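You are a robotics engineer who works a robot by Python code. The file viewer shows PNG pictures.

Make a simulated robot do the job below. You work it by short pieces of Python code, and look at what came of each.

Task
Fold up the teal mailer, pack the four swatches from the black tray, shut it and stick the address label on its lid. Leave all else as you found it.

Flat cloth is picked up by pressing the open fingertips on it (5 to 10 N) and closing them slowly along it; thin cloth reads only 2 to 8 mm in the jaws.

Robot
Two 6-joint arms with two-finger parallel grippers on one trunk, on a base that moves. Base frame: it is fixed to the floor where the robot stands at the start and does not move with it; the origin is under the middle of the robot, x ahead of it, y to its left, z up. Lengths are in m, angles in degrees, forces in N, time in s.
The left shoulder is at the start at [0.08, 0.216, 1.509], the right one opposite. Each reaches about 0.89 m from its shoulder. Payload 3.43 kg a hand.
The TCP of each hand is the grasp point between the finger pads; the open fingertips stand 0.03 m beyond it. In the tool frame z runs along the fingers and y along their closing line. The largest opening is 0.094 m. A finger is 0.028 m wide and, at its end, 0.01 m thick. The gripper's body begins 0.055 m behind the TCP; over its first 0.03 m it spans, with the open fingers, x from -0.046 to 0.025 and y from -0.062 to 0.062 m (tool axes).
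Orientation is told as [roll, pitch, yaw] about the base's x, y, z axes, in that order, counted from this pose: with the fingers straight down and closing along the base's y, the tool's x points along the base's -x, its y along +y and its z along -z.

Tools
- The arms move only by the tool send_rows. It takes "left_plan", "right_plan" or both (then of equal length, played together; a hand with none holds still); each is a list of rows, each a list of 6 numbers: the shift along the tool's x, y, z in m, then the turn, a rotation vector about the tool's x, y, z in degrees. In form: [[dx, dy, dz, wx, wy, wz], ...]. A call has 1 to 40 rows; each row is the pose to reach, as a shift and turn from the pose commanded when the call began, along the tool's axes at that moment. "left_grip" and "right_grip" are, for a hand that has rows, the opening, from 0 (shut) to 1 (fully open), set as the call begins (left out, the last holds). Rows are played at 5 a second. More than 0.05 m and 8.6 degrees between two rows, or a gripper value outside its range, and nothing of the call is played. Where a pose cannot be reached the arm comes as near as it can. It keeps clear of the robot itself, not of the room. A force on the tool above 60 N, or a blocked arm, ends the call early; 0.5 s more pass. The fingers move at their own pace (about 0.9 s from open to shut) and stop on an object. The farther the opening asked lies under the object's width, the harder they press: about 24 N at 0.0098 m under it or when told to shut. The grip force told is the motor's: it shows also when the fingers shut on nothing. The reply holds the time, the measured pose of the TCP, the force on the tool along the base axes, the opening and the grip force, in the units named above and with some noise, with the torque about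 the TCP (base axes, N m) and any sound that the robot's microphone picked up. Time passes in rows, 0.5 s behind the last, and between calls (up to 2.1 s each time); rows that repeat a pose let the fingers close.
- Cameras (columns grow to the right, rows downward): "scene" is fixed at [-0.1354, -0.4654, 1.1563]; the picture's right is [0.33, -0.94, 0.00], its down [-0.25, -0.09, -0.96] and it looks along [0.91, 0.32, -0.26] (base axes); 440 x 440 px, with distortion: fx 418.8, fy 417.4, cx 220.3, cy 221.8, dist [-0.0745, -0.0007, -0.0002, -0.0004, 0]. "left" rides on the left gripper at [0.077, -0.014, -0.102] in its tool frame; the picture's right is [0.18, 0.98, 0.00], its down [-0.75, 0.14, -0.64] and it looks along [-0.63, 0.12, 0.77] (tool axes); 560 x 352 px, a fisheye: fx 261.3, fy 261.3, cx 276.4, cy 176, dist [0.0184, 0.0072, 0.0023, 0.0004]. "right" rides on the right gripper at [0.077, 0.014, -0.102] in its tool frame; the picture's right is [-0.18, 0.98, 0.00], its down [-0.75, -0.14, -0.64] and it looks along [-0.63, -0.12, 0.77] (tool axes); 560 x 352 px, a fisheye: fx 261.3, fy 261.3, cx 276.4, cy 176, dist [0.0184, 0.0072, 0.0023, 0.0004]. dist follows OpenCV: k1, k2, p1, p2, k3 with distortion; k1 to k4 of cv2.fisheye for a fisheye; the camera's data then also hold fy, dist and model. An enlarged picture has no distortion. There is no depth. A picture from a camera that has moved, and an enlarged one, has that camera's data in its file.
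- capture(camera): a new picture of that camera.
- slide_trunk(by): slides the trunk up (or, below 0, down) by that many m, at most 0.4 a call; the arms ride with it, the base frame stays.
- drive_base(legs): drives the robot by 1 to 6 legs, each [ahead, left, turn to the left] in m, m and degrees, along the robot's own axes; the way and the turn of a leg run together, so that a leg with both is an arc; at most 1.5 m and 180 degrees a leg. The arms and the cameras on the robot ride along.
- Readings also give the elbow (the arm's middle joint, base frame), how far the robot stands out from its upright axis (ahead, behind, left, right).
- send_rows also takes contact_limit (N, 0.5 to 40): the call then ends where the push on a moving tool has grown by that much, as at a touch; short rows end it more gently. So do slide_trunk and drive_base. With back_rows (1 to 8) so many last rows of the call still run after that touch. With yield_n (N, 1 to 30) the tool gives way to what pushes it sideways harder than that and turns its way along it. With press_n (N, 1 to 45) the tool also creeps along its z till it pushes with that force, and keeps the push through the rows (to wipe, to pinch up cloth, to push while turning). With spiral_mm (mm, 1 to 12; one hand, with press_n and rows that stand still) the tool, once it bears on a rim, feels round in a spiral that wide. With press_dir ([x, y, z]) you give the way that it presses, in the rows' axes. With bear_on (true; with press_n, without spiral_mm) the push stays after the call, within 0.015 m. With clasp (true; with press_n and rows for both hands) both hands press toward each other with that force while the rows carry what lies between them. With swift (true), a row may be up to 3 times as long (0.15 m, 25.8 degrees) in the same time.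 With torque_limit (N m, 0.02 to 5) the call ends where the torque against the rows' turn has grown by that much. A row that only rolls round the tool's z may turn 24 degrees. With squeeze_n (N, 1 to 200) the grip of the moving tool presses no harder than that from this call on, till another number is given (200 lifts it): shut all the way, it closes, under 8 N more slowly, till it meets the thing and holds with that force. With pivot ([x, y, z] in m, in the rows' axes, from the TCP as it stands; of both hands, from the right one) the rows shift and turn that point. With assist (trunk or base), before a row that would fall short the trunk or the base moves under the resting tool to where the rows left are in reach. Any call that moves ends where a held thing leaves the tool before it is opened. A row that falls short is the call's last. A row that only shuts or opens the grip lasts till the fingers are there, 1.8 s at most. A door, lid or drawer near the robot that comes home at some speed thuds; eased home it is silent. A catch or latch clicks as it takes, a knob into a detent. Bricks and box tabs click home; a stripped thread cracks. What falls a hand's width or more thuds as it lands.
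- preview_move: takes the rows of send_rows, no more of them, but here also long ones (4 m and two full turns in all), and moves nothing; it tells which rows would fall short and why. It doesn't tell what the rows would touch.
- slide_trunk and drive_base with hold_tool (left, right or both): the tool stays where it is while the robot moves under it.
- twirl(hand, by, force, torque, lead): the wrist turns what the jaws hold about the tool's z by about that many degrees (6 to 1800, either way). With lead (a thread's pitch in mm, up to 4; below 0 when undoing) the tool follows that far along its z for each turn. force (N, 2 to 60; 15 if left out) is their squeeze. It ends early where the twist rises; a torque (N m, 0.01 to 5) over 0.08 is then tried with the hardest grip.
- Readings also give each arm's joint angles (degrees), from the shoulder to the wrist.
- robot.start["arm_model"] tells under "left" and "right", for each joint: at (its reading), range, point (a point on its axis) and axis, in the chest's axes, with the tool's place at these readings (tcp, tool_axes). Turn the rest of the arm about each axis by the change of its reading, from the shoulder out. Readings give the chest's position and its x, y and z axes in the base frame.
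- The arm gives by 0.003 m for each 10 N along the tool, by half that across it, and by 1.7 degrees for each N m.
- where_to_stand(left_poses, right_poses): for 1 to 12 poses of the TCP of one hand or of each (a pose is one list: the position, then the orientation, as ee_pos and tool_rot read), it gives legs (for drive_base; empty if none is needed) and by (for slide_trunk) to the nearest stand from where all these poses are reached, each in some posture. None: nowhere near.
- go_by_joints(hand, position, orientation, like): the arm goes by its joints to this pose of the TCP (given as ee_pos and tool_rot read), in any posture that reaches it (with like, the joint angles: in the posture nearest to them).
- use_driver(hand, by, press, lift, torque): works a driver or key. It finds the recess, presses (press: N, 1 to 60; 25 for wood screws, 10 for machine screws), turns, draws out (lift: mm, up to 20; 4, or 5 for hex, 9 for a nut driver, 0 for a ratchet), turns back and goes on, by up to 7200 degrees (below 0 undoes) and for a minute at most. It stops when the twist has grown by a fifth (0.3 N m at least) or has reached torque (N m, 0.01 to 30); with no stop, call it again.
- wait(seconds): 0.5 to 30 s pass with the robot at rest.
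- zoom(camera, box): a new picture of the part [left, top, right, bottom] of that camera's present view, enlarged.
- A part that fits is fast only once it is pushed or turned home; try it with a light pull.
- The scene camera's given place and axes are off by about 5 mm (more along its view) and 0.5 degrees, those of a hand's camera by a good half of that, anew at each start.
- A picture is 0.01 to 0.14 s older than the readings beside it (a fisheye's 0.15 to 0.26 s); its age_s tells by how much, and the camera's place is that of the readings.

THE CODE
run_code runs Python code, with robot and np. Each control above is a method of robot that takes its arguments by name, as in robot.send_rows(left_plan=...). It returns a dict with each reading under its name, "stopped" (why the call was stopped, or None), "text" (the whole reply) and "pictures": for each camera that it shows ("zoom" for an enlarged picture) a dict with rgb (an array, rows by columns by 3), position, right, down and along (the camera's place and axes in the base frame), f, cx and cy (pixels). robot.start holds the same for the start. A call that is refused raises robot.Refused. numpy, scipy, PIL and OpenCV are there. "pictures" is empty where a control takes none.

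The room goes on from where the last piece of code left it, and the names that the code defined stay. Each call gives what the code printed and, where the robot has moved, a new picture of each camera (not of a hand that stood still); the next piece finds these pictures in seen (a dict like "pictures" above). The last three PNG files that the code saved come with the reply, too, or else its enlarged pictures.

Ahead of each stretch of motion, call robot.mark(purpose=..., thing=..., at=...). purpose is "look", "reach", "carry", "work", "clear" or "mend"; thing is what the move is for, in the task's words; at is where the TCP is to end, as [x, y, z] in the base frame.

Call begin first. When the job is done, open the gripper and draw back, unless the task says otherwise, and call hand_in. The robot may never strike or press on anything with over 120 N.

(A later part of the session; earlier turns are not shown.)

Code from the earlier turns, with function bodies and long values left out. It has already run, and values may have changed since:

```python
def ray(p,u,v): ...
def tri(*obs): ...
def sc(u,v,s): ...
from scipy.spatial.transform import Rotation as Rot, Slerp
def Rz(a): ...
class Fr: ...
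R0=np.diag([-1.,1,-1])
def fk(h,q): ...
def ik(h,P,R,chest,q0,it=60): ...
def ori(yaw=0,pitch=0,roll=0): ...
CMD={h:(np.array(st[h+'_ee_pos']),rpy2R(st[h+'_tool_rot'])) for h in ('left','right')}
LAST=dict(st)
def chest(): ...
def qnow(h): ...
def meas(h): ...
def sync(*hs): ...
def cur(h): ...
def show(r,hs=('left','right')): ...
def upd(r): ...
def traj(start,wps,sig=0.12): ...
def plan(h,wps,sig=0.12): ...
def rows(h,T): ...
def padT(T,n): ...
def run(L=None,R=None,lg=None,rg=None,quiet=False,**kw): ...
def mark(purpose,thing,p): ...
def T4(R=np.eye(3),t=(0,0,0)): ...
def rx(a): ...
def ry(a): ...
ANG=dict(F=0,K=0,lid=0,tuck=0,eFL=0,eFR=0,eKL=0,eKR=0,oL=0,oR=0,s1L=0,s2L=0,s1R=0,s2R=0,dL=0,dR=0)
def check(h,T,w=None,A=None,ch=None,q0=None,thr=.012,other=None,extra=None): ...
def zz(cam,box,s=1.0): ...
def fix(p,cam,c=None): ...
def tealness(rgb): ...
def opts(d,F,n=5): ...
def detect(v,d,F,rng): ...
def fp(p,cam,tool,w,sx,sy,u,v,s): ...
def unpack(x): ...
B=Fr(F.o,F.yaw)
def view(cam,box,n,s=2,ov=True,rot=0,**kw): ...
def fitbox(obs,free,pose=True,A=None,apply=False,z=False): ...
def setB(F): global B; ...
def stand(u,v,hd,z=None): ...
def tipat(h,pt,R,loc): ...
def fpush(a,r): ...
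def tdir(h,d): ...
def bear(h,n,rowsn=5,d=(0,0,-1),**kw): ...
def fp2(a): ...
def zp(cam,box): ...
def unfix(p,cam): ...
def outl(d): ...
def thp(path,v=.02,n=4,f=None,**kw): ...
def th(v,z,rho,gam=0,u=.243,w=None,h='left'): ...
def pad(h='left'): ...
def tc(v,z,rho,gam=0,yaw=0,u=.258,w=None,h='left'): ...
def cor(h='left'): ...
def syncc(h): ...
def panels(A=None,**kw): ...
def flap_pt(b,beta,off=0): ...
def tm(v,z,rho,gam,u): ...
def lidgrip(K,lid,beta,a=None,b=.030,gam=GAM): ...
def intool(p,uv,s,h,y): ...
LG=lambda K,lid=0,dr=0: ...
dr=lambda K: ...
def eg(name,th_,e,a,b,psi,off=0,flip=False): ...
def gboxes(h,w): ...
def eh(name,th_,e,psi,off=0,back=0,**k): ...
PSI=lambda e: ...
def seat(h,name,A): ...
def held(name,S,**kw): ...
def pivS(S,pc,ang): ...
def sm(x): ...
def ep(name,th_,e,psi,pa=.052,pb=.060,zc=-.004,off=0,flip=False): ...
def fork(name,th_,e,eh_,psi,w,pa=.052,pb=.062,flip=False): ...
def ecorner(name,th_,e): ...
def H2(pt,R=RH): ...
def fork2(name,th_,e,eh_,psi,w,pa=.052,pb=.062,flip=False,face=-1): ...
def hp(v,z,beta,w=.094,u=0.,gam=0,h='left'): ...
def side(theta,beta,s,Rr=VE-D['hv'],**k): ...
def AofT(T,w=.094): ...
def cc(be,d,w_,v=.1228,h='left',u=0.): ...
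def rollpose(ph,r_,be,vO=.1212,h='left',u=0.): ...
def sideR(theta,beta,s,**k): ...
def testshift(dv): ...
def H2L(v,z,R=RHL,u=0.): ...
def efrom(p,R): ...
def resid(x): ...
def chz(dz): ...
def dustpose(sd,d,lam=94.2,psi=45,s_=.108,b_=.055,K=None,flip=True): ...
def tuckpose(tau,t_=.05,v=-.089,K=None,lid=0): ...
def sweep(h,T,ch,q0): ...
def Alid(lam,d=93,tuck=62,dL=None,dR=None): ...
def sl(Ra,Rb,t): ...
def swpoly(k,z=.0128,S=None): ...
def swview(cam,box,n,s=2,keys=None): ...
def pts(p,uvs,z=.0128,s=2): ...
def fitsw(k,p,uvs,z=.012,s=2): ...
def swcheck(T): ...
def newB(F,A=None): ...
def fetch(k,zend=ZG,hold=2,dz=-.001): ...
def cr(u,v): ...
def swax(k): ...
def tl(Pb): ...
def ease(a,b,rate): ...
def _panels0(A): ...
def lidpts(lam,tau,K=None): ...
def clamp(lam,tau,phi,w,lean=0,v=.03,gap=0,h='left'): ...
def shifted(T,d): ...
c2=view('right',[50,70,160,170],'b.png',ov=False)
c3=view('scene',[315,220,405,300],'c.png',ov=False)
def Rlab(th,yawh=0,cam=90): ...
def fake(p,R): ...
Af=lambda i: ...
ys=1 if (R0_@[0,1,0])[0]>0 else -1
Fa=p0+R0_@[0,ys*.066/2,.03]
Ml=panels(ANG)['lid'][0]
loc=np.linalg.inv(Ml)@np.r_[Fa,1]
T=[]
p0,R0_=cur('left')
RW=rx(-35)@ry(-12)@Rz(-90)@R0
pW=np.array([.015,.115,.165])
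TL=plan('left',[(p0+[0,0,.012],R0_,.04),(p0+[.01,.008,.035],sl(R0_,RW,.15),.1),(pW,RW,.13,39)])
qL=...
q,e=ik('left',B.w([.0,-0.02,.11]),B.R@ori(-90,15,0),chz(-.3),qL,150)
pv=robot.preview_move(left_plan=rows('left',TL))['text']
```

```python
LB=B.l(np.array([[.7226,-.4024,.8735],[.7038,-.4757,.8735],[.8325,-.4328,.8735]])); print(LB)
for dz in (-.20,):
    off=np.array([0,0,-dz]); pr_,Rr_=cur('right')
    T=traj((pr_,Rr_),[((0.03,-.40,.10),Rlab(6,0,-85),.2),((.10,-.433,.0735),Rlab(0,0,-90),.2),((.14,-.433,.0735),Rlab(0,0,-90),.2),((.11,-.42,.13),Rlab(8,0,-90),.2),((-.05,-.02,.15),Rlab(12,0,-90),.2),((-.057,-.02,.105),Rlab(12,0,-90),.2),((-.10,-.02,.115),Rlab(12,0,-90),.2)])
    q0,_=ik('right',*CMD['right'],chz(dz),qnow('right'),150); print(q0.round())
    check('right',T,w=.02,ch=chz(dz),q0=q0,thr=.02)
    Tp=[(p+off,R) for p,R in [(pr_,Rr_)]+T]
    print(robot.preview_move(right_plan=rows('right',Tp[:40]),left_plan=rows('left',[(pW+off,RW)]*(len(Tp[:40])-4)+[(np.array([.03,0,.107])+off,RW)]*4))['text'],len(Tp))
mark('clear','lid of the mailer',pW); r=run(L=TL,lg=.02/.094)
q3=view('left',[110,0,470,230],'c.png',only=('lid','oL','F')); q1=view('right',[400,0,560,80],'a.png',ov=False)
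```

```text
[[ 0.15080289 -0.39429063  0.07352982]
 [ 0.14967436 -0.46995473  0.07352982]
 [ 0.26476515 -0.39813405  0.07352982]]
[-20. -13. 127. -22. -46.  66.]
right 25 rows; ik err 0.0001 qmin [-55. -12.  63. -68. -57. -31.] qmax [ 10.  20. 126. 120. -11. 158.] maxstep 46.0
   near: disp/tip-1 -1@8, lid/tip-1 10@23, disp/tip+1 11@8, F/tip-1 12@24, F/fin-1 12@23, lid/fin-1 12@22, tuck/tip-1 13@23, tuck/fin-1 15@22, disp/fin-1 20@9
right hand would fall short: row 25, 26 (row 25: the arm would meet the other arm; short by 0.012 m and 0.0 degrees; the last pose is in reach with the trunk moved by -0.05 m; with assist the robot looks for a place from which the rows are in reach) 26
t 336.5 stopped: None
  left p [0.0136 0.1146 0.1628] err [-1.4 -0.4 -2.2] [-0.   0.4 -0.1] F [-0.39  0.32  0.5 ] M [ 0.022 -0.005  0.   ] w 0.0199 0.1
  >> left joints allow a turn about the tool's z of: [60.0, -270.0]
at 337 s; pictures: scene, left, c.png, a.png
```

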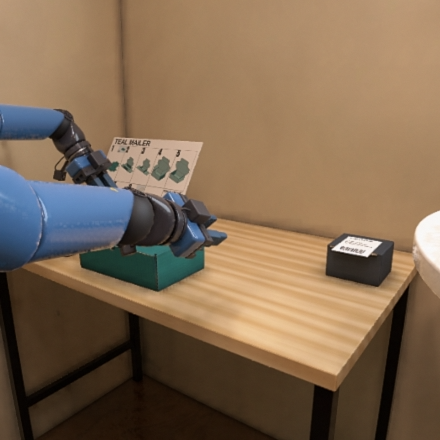

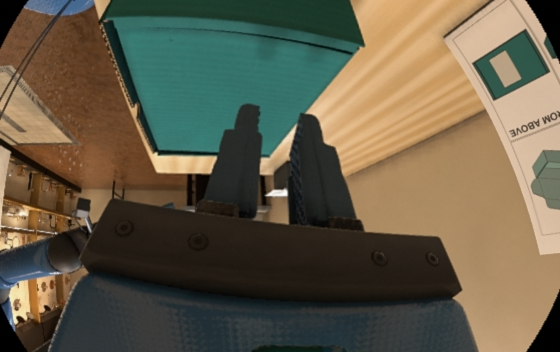

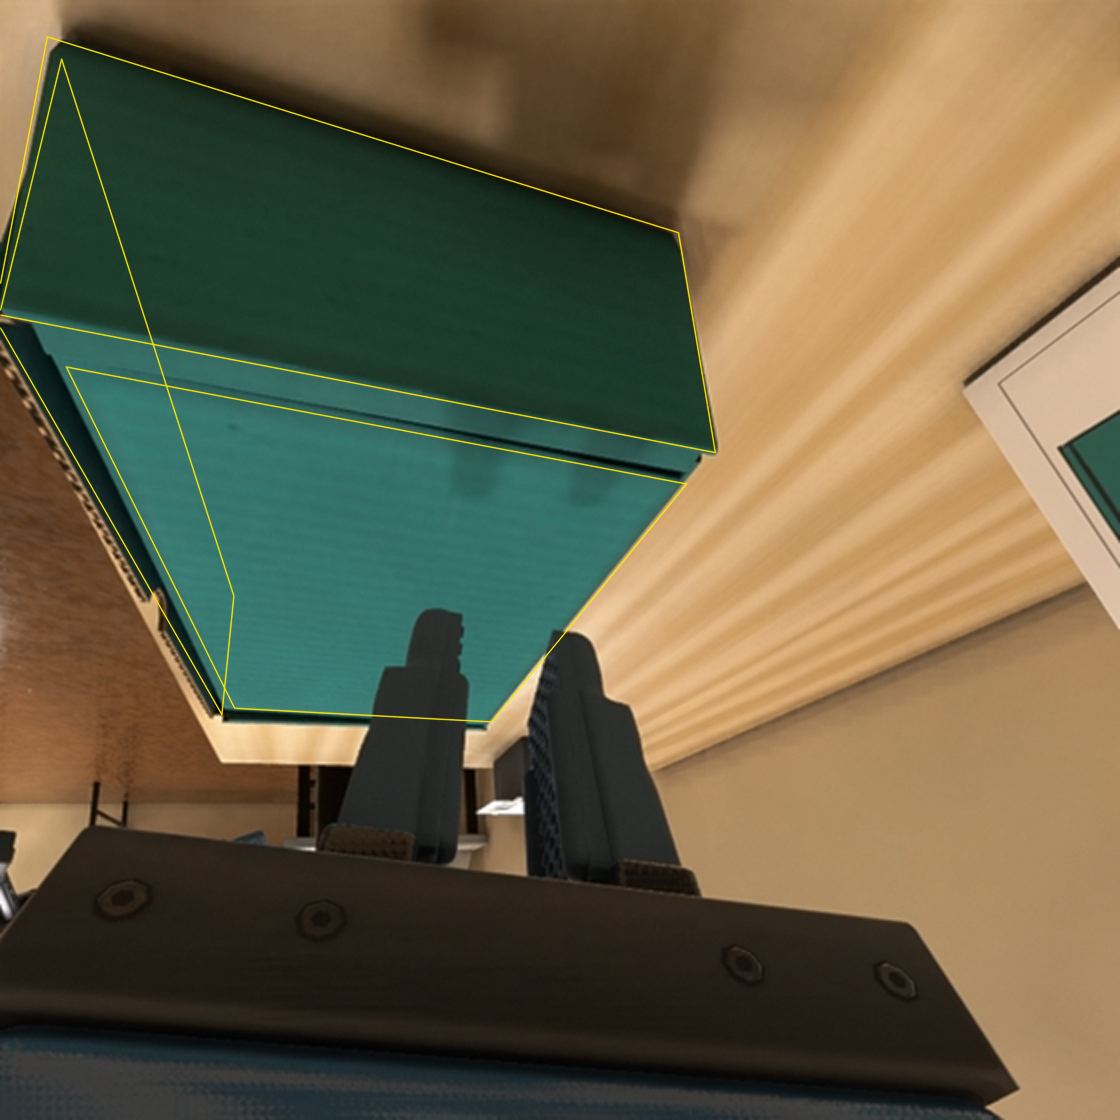

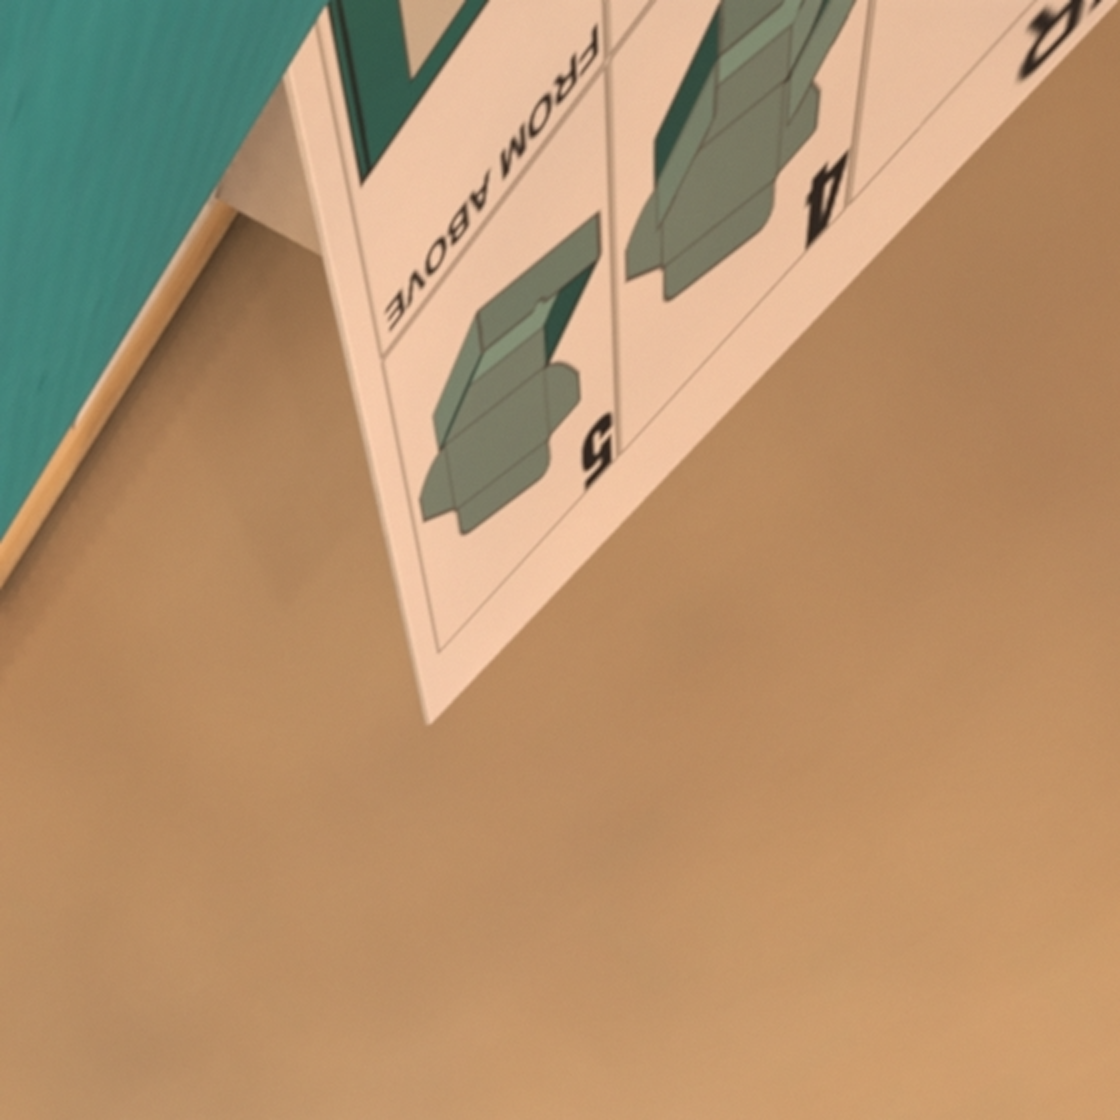

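```python
sync('left'); CMD['left']=(CMD['left'][0],B.R@RW)
pr_,Rr_=cur('right')
for dz in (-.27,-.31):
    off=np.array([0,0,-dz])
    T=traj((pr_,Rr_),[((0.03,-.40,.10),Rlab(8,0,-85),.16),((.10,-.433,.0735),Rlab(0,0,-90),.12),((.14,-.433,.0735),Rlab(0,0,-90),.2)])
    q0,_=ik('right',*CMD['right'],chz(dz),qnow('right'),150); check('right',T,w=.02,ch=chz(dz),q0=q0,thr=.0)
    print('  L wait',ik('left',*CMD['left'],chz(dz),qnow('left'),150))
    for lean,ph in ((35,12),(45,5),(50,5),(50,-5)):
        RL=rx(-lean)@ry(-ph)@Rz(-90)@R0; pL_=tipat('left',[.035,-.005,.081],RL,[.0135,0,.03])
        TRp=[(pr_+off,Rr_),(np.array([-.057,-.02,.105])+off,Rlab(12,0,-90)),(np.array([-.10,-.02,.115])+off,Rlab(12,0,-90))]
        print(dz,lean,ph,ik('left',B.w(pL_),B.R@RL,chz(dz),qnow('left'),150)[0].round(),robot.preview_move(right_plan=rows('right',TRp),left_plan=rows('left',[(pL_+off,RL)]*3))['text'][:200])
```

```text
right 13 rows; ik err 0.0001 qmin [-18.  -8.  72. -17. -57.  15.] qmax [ 10.  21. 135.  75. -12.  66.] maxstep 16.0
   near: disp/tip-1 -4@12
  L wait (array([  17.11984418,   36.9077834 ,   93.21370388,   42.67609108, -115.        ,  -76.56569676]), 0.021874517183426683)
-0.27 35 12 [   4.   33.   91.   36. -107.  -73.] right hand would fall short: row 2, 3 (row 2: the arm would meet the other arm; short by 0.013 m and 2.0 degrees; another posture of the arm reaches the last pose; with assist the robot looks for a pl
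-0.27 45 5 [   8.   36.   81.   48. -108.  -75.] right hand would fall short: row 3 (row 3: the arm would meet the other arm; short by 0.021 m and 0.0 degrees; another posture of the arm reaches the last pose; with assist the robot looks for a place
-0.27 50 5 [   9.   35.   79.   53. -106.  -76.] every row is in reach
-0.27 50 -5 [   9.   42.   66.   54. -112.  -79.] right hand would fall short: row 3 (row 3: the arm would meet the other arm; short by 0.007 m and 0.0 degrees; another posture of the arm reaches the last pose; with assist the robot looks for a place
right 13 rows; ik err 0.0001 qmin [-18.  -3.  79. -16. -66.  42.] qmax [ 10.  21. 140.  49. -15.  69.] maxstep 9.0
   near: disp/tip-1 -4@12
  L wait (array([  17.2108553 ,   40.72895995,   94.69814521,   44.86481502, -115.        ,  -72.36731041]), 0.04647536719938786)
-0.31 35 12 [   4.   36.   93.   38. -111.  -69.] right hand would fall short: row 2, 3 (row 2: the arm would meet the other arm; short by 0.024 m and 5.0 degrees; another posture of the arm reaches the last pose; with assist the robot looks for a pl
-0.31 45 5 [   8.   38.   84.   50. -111.  -70.] right hand would fall short: row 3 (row 3: the arm would meet the other arm; short by 0.041 m and 0.0 degrees; another posture of the arm reaches the last pose; with assist the robot looks for a place
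-0.31 50 5 [   9.   38.   82.   55. -109.  -71.] every row is in reach
-0.31 50 -5 [   9.   44.   70.   56. -115.  -74.] right hand would fall short: row 3 (row 3: the arm would meet the other arm; short by 0.023 m and 0.0 degrees; another posture of the arm reaches the last pose; with assist the robot looks for a place
at 337 s; pictures: scene
```

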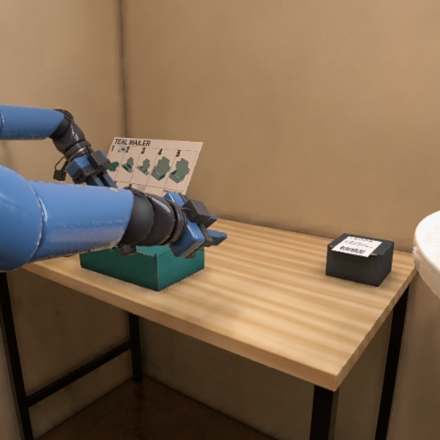

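```python
RL=rx(-50)@ry(-7)@Rz(-90)@R0; pW=tipat('left',[.035,.075,.108],RL,[.0135,0,.03]); print(pW,ik('left',B.w(pW),B.R@RL,chz(-.29),qnow('left'),150))
TL=plan('left',[(pW,RL,.06,25)]); Rq=Rlab(16,0,-62); pq=np.array([-.045,-.335,.14]); TR=plan('right',[(pq,Rq,.13)])
check('left',TL,w=.005,thr=.03); q=check('right',TR,w=.028,thr=.03)
for dz in (-.1,-.2,-.29): q,e=ik('right',B.w(pq),B.R@Rq,chz(dz),q,150); print(dz,q.round(),round(e,4),B.l(chz(dz).w(fk('right',q)[2]))[2:5].round(2).tolist())
n=max(len(TL),len(TR)); pv=robot.preview_move(left_plan=rows('left',padT(TL,n)),right_plan=rows('right',padT(TR,n)))['text']; print(pv)
off=np.array([0,0,.29]); print(robot.preview_move(left_plan=rows('left',[(pW+off,RL)]),right_plan=rows('right',[(pq+off,Rq)]))['text'])
```

```text
[0.03134392 0.0891324  0.13748149] (array([  17.66499602,   39.36236759,   80.57667336,   56.41858988, -113.38611792,  -75.4731792 ]), 2.2429972501084447e-06)
left 6 rows; ik err 0.0143 qmin [  17.   28.    7.   38.  -84. -126.] qmax [  18.   50.   57.   52.  -73. -105.] maxstep 23.0
   near: lid/tip-1 28@5, lid/tip+1 29@5
right 6 rows; ik err 0.0100 qmin [ -18.  -12.   79. -112.  -16.  117.] qmax [ -2.  -5.  90. -67.  -1. 172.] maxstep 32.0
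   near: 
-0.1 [  -2.  -10.  100. -164.   13.  172.] 0.2874 [[-0.56, -0.34, 0.23], [-0.46, -0.34, 0.19], [-0.24, -0.34, 0.19]]
-0.2 [  -4.  -10.  116. -164.   25.  172.] 0.3036 [[-0.57, -0.34, 0.13], [-0.46, -0.33, 0.12], [-0.25, -0.33, 0.18]]
-0.29 [  -5.   -7.  129. -164.   38.  172.] 0.3249 [[-0.55, -0.34, 0.03], [-0.44, -0.33, 0.06], [-0.26, -0.32, 0.17]]
left hand would fall short: row 5, 6 (row 5: the arm is stretched; short by 0.004 m and 2.0 degrees; the last pose is in reach with the trunk moved by -0.15 m; with assist the robot looks for a place from which the rows are in reach)
every row is in reach
at 337 s; pictures: scene
```

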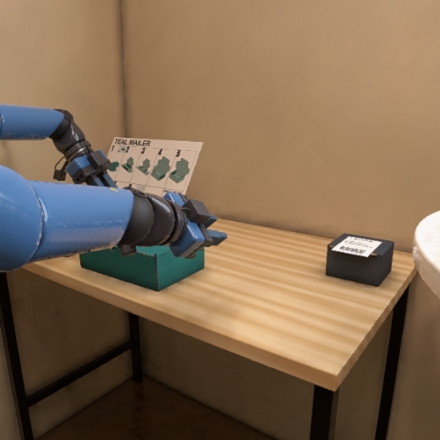

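```python
dz=-.22; off=np.array([0,0,-dz]); YH=15; ZL=.0735; ctr=(LB[0]+LB[1])/2
Rk=Rlab(0,YH,-90); pk=np.array([ctr[0]+.017,ctr[1],ZL])-.03*Rk[:,2]; ps=pk-.05*Rk[:,2]; print(pk,ps)
T=traj((pr_,Rr_),[((-0.02,-.36,.125),Rlab(12,12,-70),.18),((.04,-.44,.085),Rlab(3,YH,-88),.14),(ps,Rk,.1)])
q0,_=ik('right',*CMD['right'],chz(dz),qnow('right'),150); q=check('right',T+[(pk,Rk)],w=.025,ch=chz(dz),q0=q0,thr=.03)
print('L wait',ik('left',*CMD['left'],chz(dz),qnow('left'),150))
Rpl=Rlab(12,YH,-90)
T2=traj((pk,Rk),[(pk+[-.02,0,.04],Rlab(5,YH,-90),.1),((0.0,-.25,.15),Rpl,.2),((-.057,-.05,.14),Rpl,.2),((-.057,-.028,.105),Rpl,.1),((-.10,-.04,.115),Rpl,.1)])
check('right',T2,w=.005,ch=chz(dz),q0=q,thr=.012)
for lean,ph in ((35,12),(42,8)):
    RL=rx(-lean)@ry(-ph)@Rz(-90)@R0; pL_=tipat('left',[.035,-.005,.081],RL,[.0135,0,.03])
    print(lean,robot.preview_move(right_plan=rows('right',[(p+off,R) for p,R in [(pr_,Rr_)]+T2[-5:]]),left_plan=rows('left',[(pL_+off,RL)]*6))['text'][:200])
```

```text
[ 0.13826085 -0.43988725  0.0735    ] [ 0.08996456 -0.4528282   0.0735    ]
right 14 rows; ik err 0.0001 qmin [-17. -12.  54. -17. -47. -17.] qmax [ 20.  27. 129. 104. -34.  63.] maxstep 15.0
   near: disp/tip-1 -4@13, disp/fin-1 5@13, disp/tip+1 10@13, disp/fin+1 11@13, desk/body 21@13, desk/body2 23@13, desk/fore 29@13
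L wait (array([  17.09570442,   32.88649044,   90.27985215,   40.43060265, -113.22776793,  -81.67383754]), 3.8095930587494403e-06)
right 20 rows; ik err 0.0001 qmin [-47.  -1.  57. -48. -41. -12.] qmax [ 17.  26. 113. 100. -33. 137.] maxstep 13.0
   near: disp/tip-1 -1@0, disp/tip+1 4@0, disp/fin-1 7@0, disp/fin+1 8@0
35 every row is in reach
42 every row is in reach
at 337 s; pictures: scene
```

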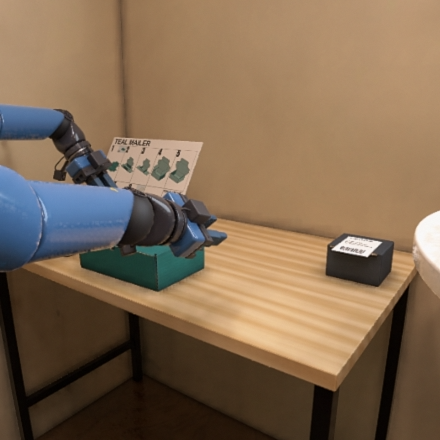

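```python
mark('reach','address label',ps)
r=upd(robot.slide_trunk(by=dz,hold_tool='both')); show(r); print(B.l(chest().o))
pv=robot.preview_move(right_plan=rows('right',T))['text']; print(pv)
if 'every row' in pv and not r['stopped']:
    r=run(R=T,rg=.026/.094)
    q1=view('right',[170,0,390,220],'a.png',ov=False); q2=view('scene',[290,200,410,310],'b.png',ov=False); q4=view('scene',[60,190,220,300],'c.png',ov=False)
```

```text
t 340.4 stopped: None
  left p [0.0149 0.115  0.1636] err [1.2 0.4 0.8] [ 0.2  0.4 -0.1] F [-0.75  0.54  1.2 ] M [-0.012  0.007 -0.01 ] w 0.0199 0.0
  right p [-0.0978 -0.2533  0.1569] err [-0.2  1.  -1.9] [-0.2  0.   0. ] F [-0.39 -0.09  0.  ] M [ 0.014 -0.017 -0.02 ] w 0.0276 0.0
[-0.61267372 -0.11866794  0.46912982]
every row is in reach
t 343.4 stopped: None
  right p [ 0.09   -0.4533  0.0733] err [ 0.  -0.4 -0.2] [ 0.1 -0.2  0.1] F [0.61 0.04 0.5 ] M [-0.007  0.029  0.01 ] w 0.0256 0.0
  >> right joints allow a turn about the tool's z of: [180.0, -160.0]
at 343 s; pictures: scene, right, a.png, b.png, c.png
```

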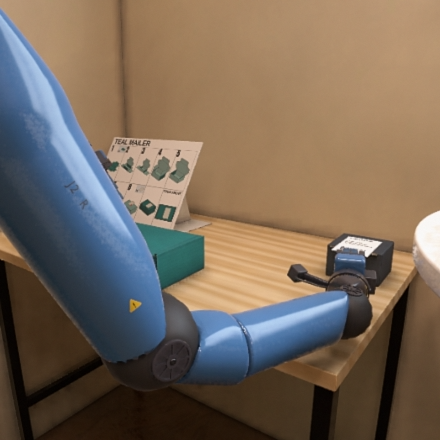

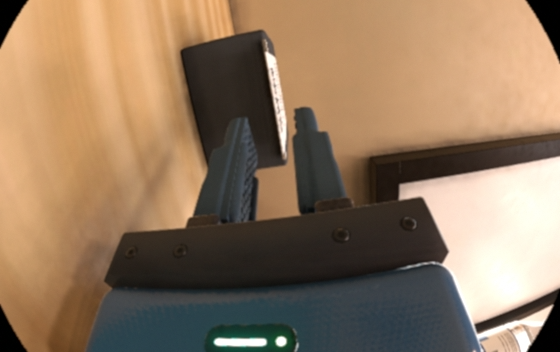

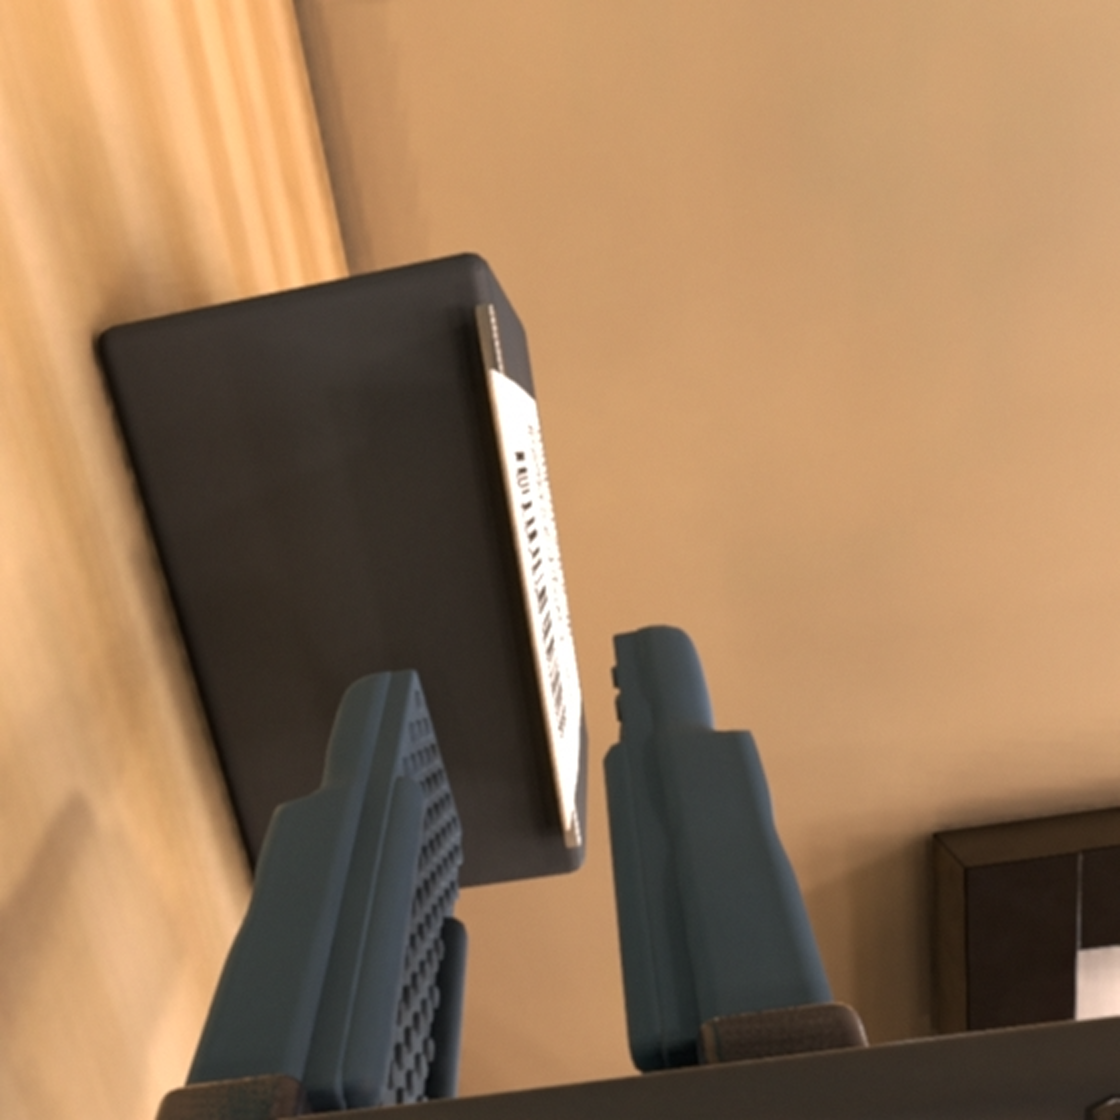

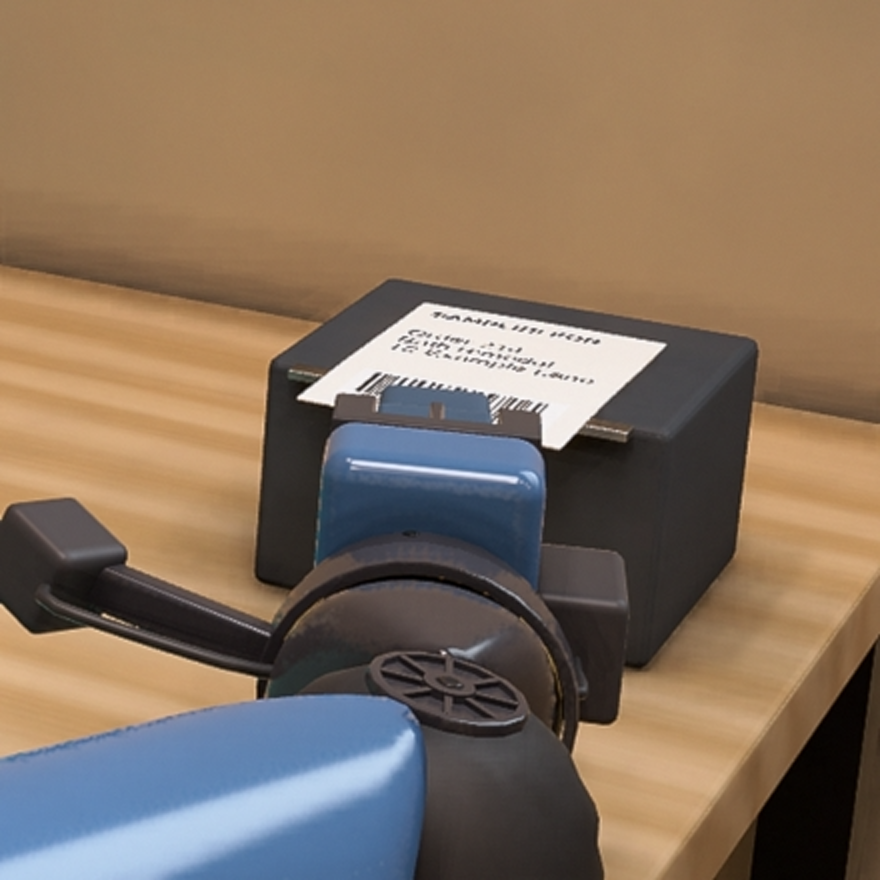

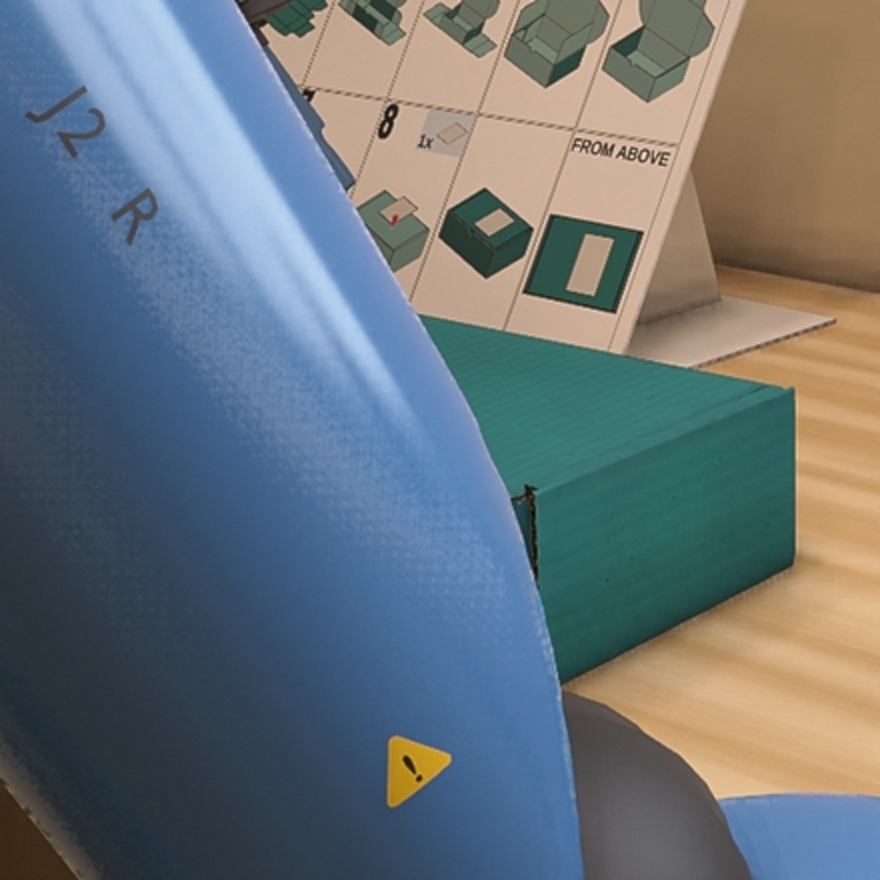

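```python
def tr(*o): 
    P,e=tri(*[(p,*sc(u,v,2)) for p,u,v in o]); return B.l(P),e
FL=tr((c3,157,338),(q1,492,371),(c2,567,730)); FR=tr((c3,507,405),(q1,566,829),(c2,257,790)); BL=tr((c3,325,210),(q1,535,402),(c2,907,723)); BR=tr((c3,649,265),(c2,690,769))
for n,x in (('FL',FL),('FR',FR),('BL',BL),('BR',BR),('barL',tr((c3,147,304),(q1,487,307))),('barR',tr((c3,598,384),(q1,573,845))),('blockL',tr((c3,122,290),(q1,480,256)))): print(n,x[0].round(4),x[1])
P,Rm=meas('right')
o,d=ray(q1,*sc(492,371,2)); print('z from hand cam at FL',B.l(o+d*((B.w(FL[0])-o)@d)).round(4)); o,d=ray(q1,*sc(566,829,2)); print(B.l(o+d*((B.w(FR[0])-o)@d)).round(4))
# finger midline check
for uv,loc in (((416,671),(.0135,-.0128,.03)),((614,635),(.0135,.0128,.03))):
    o,d=ray(q1,*sc(*uv,2)); Q=P+Rm@loc; print(((o+d*((Q-o)@d)-Q)@Rm*1000).round(1))
```

```text
FL [ 0.1543 -0.3963  0.0748] [0.0014, 0.0015, 0.0009]
FR [ 0.1513 -0.4713  0.0747] [0.0006, 0.0007, 0.0012]
BL [ 0.2662 -0.4002  0.0757] [0.001, 0.0013, 0.0006]
BR [ 0.2686 -0.474   0.0757] [0.0017, 0.0017]
barL [ 0.1718 -0.3873  0.0749] [0.0007, 0.0007]
barR [ 0.1759 -0.4842  0.0734] [0.0006, 0.0006]
blockL [ 0.1792 -0.3791  0.0747] [0.0008, 0.0008]
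z from hand cam at FL [ 0.1543 -0.3978  0.0748]
[ 0.1511 -0.4716  0.0741]
[-0.5  0.2 -0.2]
[-0.2  1.4 -0.1]
at 343 s; pictures: none, as the robot has not moved
```

```python
LY=-1.8; eL=np.array([np.cos(np.radians(LY)),np.sin(np.radians(LY)),0]); fe=np.array([.1528,-.434,.0734])
pk=fe+.0125*eL-.03*Rk[:,2]; T=plan('right',[(pk-.015*Rk[:,2],Rk,.07),(pk,Rk,.04)])
mark('reach','address label',pk); r=run(R=T)
if np.linalg.norm(LAST['right_force'])<2:
    r=run(R=[cur('right')],rg=0)
q1=view('right',[190,0,370,180],'a.png',ov=False); q2=view('scene',[310,210,400,300],'b.png',ov=False)
```

```text
t 345.1 stopped: None
  right p [ 0.137  -0.4408  0.073 ] err [ 0.7  1.3 -0.4] [ 0.1 -0.2  0. ] F [0.05 0.63 0.  ] M [ 0.    0.   -0.02] w 0.0256 0.0
  >> right joints allow a turn about the tool's z of: [190.0, -150.0]
t 345.9 stopped: None
  right p [ 0.1364 -0.4417  0.0756] err [0.1 0.5 2.2] [-0.  -0.3  0.1] F [0.57 1.06 2.5 ] M [ 0.006 -0.194 -0.19 ] w 0.0004 24.0
  >> right joints allow a turn about the tool's z of: [190.0, -150.0]
at 346 s; pictures: scene, right, a.png, b.png
```

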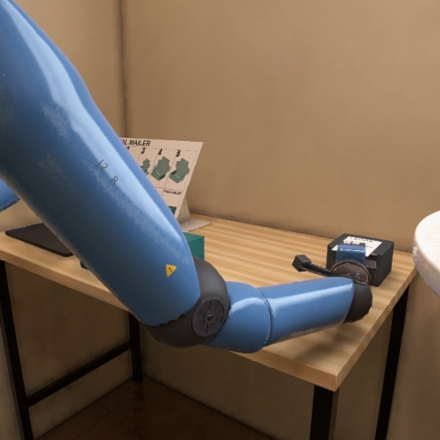

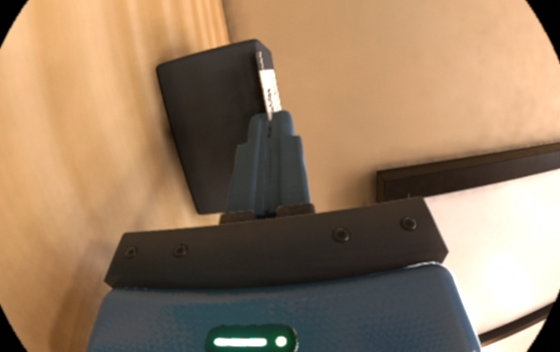

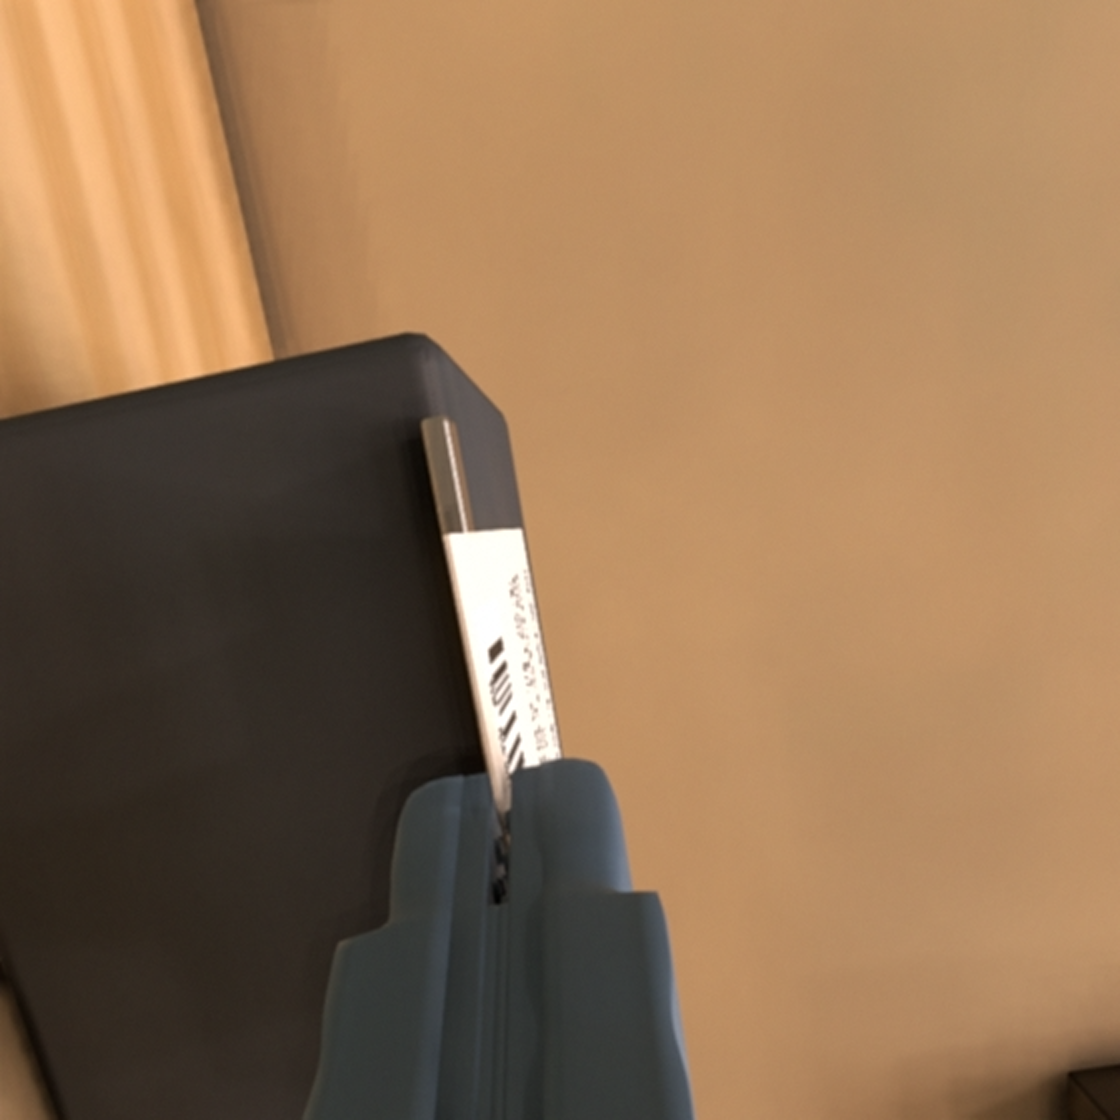

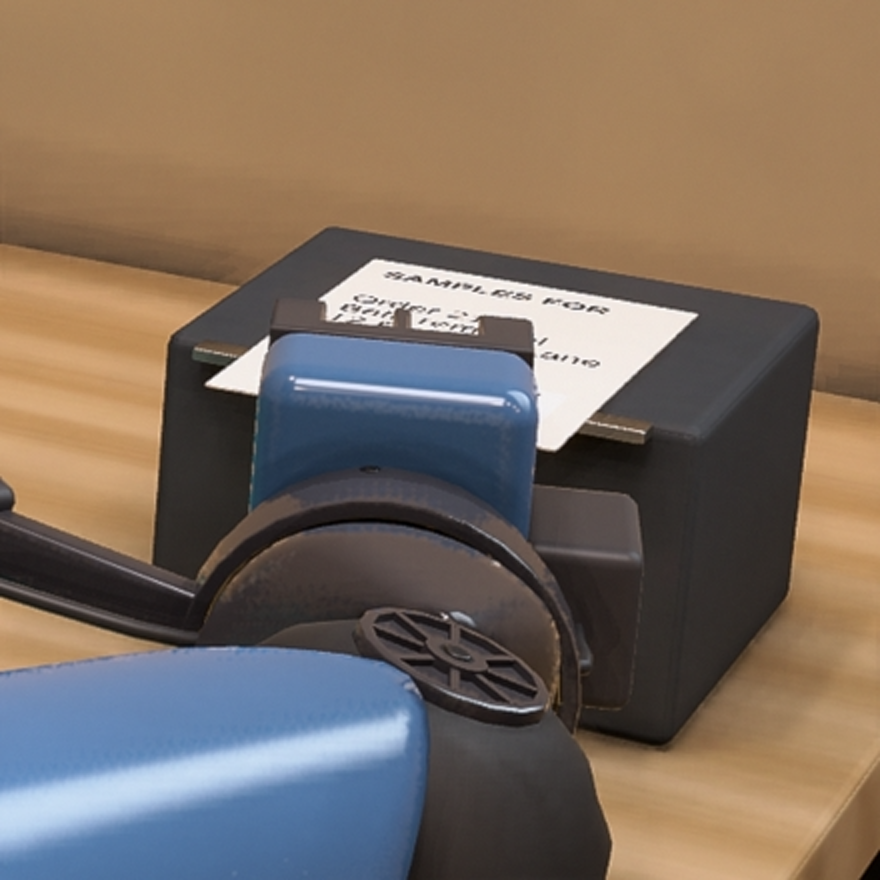

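```python
p0,R0_=cur('right'); p0=p0+[0,0,.0012]; far=fe+.114*eL+[0,0,.0012]; axv=np.array([-eL[1],eL[0],0])
LS=np.linalg.inv(T4(R0_,p0))@T4(Rz(LY),far-.057*eL)   # label frame in the tool
def peel(a,up,back):
    Rr=Rot.from_rotvec(axv*a,degrees=True).as_matrix(); return far+Rr@(p0-far)+[0,0,up]-back*eL,Rr@R0_
T=[peel(*x) for x in [(.8,.0003,0),(2,.001,.0005),(3.3,.002,.0015),(4.6,.0035,.003),(6,.005,.005)]]; print([p.round(4) for p,R in T])
mark('work','address label',T[-1][0]); r=run(R=T,contact_limit=9)
q1=view('right',[190,0,370,180],'a.png',ov=False); q2=view('scene',[310,210,400,300],'b.png',ov=False)
```

```text
[array([ 0.1363, -0.4422,  0.0767]), array([ 0.1359, -0.4421,  0.0801]), array([ 0.135 , -0.4421,  0.0841]), array([ 0.1337, -0.4421,  0.0885]), array([ 0.132 , -0.442 ,  0.0932])]
t 347.4 stopped: None
  right p [ 0.1321 -0.442   0.0921] err [ 0.1  0.  -1.1] [-0.4 -0.3  0.1] F [-0.37 -0.19  0.8 ] M [0.    0.041 0.01 ] w 0.0004 24.4
  >> right joints allow a turn about the tool's z of: [160.0, -180.0]
at 347 s; pictures: scene, right, a.png, b.png
```

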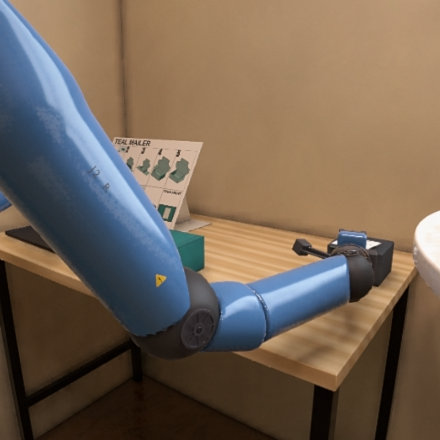

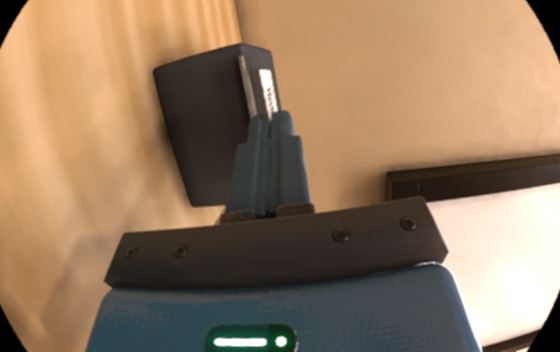

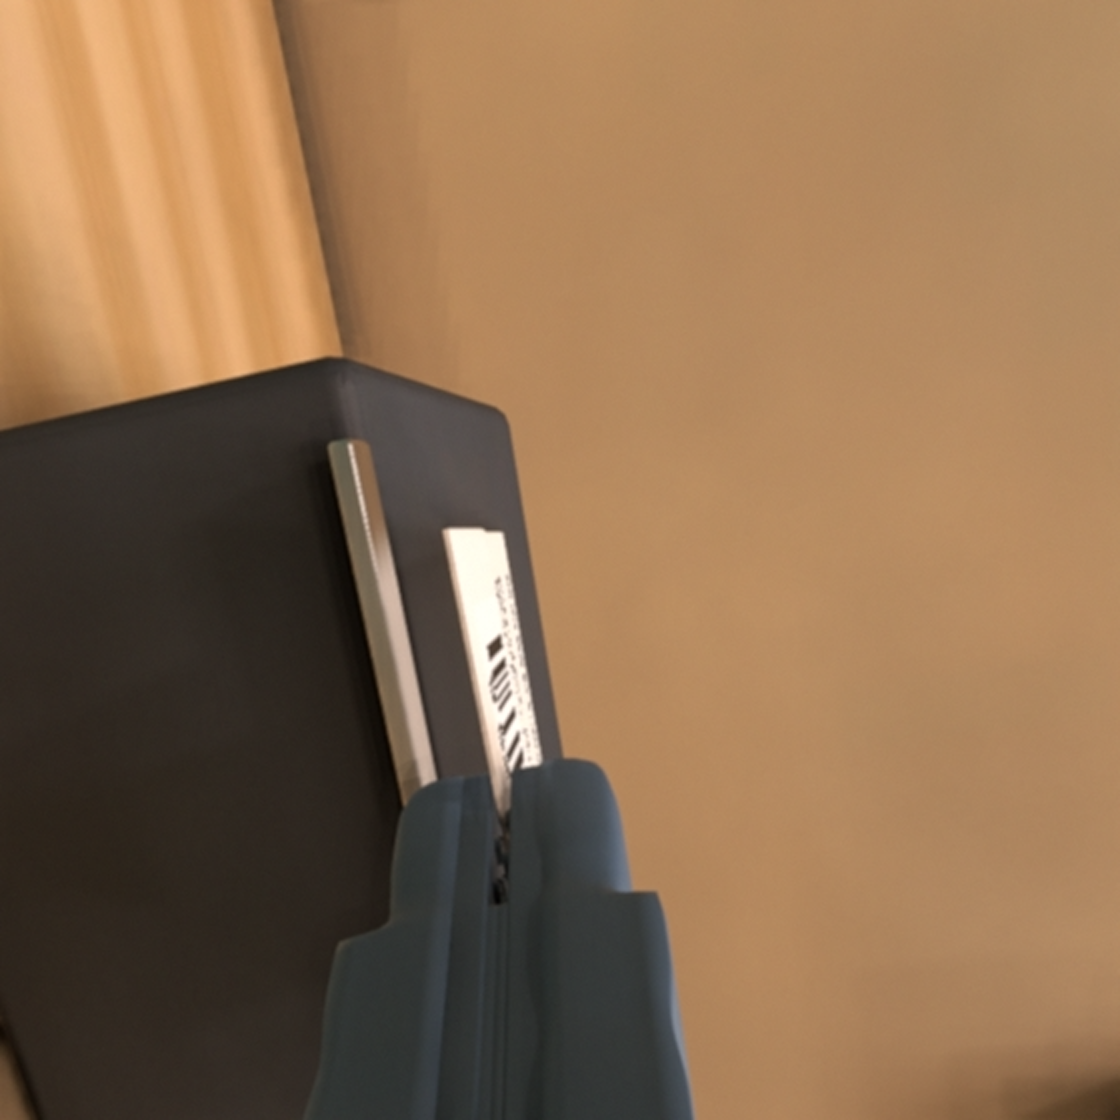

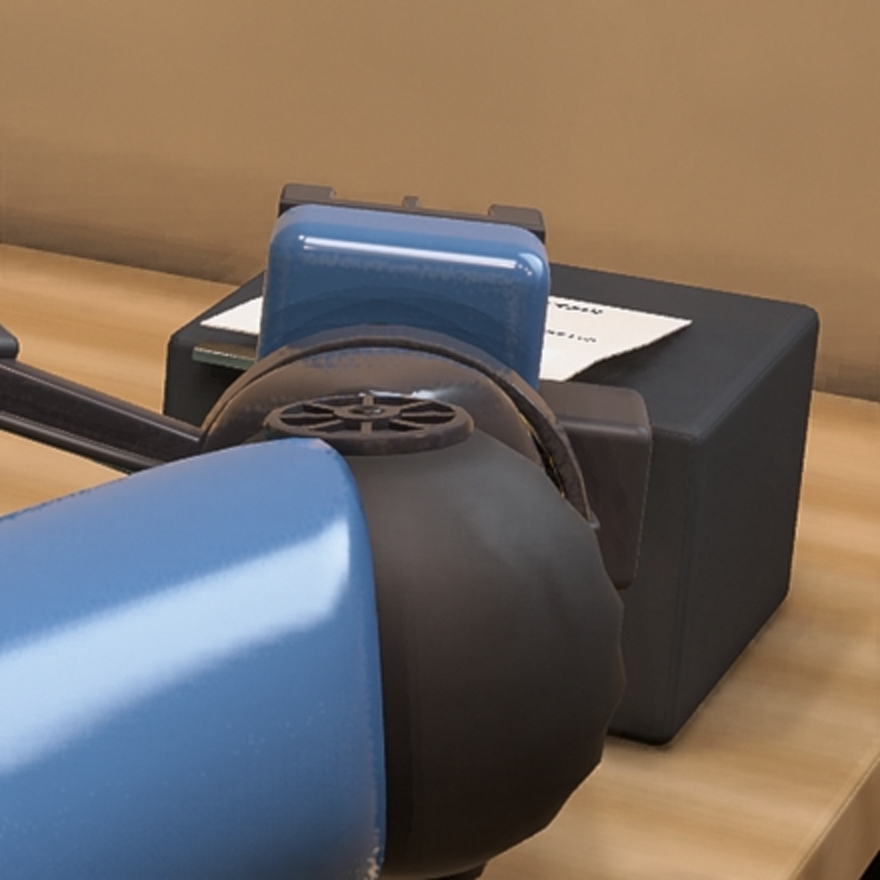

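```python
def labpose(th,tipu,tipv,tipz,yaw=0):
    "tool pose with the label's axis along u (tilted th down), the pinched front edge's centre at (tipu,tipv,tipz)"
    M=T4(Rz(yaw)@ry(th),(tipu,tipv,tipz))@T4(t=(.057,0,0))@np.linalg.inv(LS); return M[:3,3],M[:3,:3]
ph_,Rh=labpose(6,-.058,-.02,.18); print(ph_,Rh.round(2))
p0,R0_=cur('right')
T=plan('right',[(p0+[-.006,0,.03],R0_,.08),(p0+[-.03,.03,.075],R0_,.16),((-.01,-.24,.185),Rh,.22),(ph_+[.004,-.05,.004],Rh,.2),(ph_,Rh,.1)],sig=.16)
check('right',T,w=.001,thr=.02,other=('left',*cur('left'),.02))
pv=robot.preview_move(right_plan=rows('right',T))['text']; print(pv)
if 'every row' in pv:
    mark('carry','address label',ph_); r=run(R=T)
    q1=view('right',[170,0,390,200],'a.png',ov=False); q3=view('left',[60,0,420,230],'c.png',only=('lid','oL','F')); q2=view('scene',[60,140,220,300],'b.png',ov=False)
```

```text
[-0.07413073 -0.02867095  0.18169541] [[-0.29  0.1   0.95]
 [ 0.96  0.    0.29]
 [ 0.03  0.99 -0.1 ]]
right 18 rows; ik err 0.0001 qmin [-44.  -2.  66. -44. -38.  10.] qmax [ 17.  24. 117.  80. -31. 132.] maxstep 13.0
   near: disp/tip-1 7@0, disp/fin-1 13@0, disp/tip+1 18@0, white/wrist 39@0
every row is in reach
t 351.5 stopped: None
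  right p [-0.0731 -0.0288  0.1798] err [ 1.  -0.2 -1.9] [-0.1 -0.1 -0.2] F [-0.56 -0.24  1.2 ] M [-0.024 -0.026  0.02 ] w 0.0004 24.5
  >> right joints allow a turn about the tool's z of: [40.0, -300.0]
at 351 s; pictures: scene, right, a.png, c.png, b.png
```

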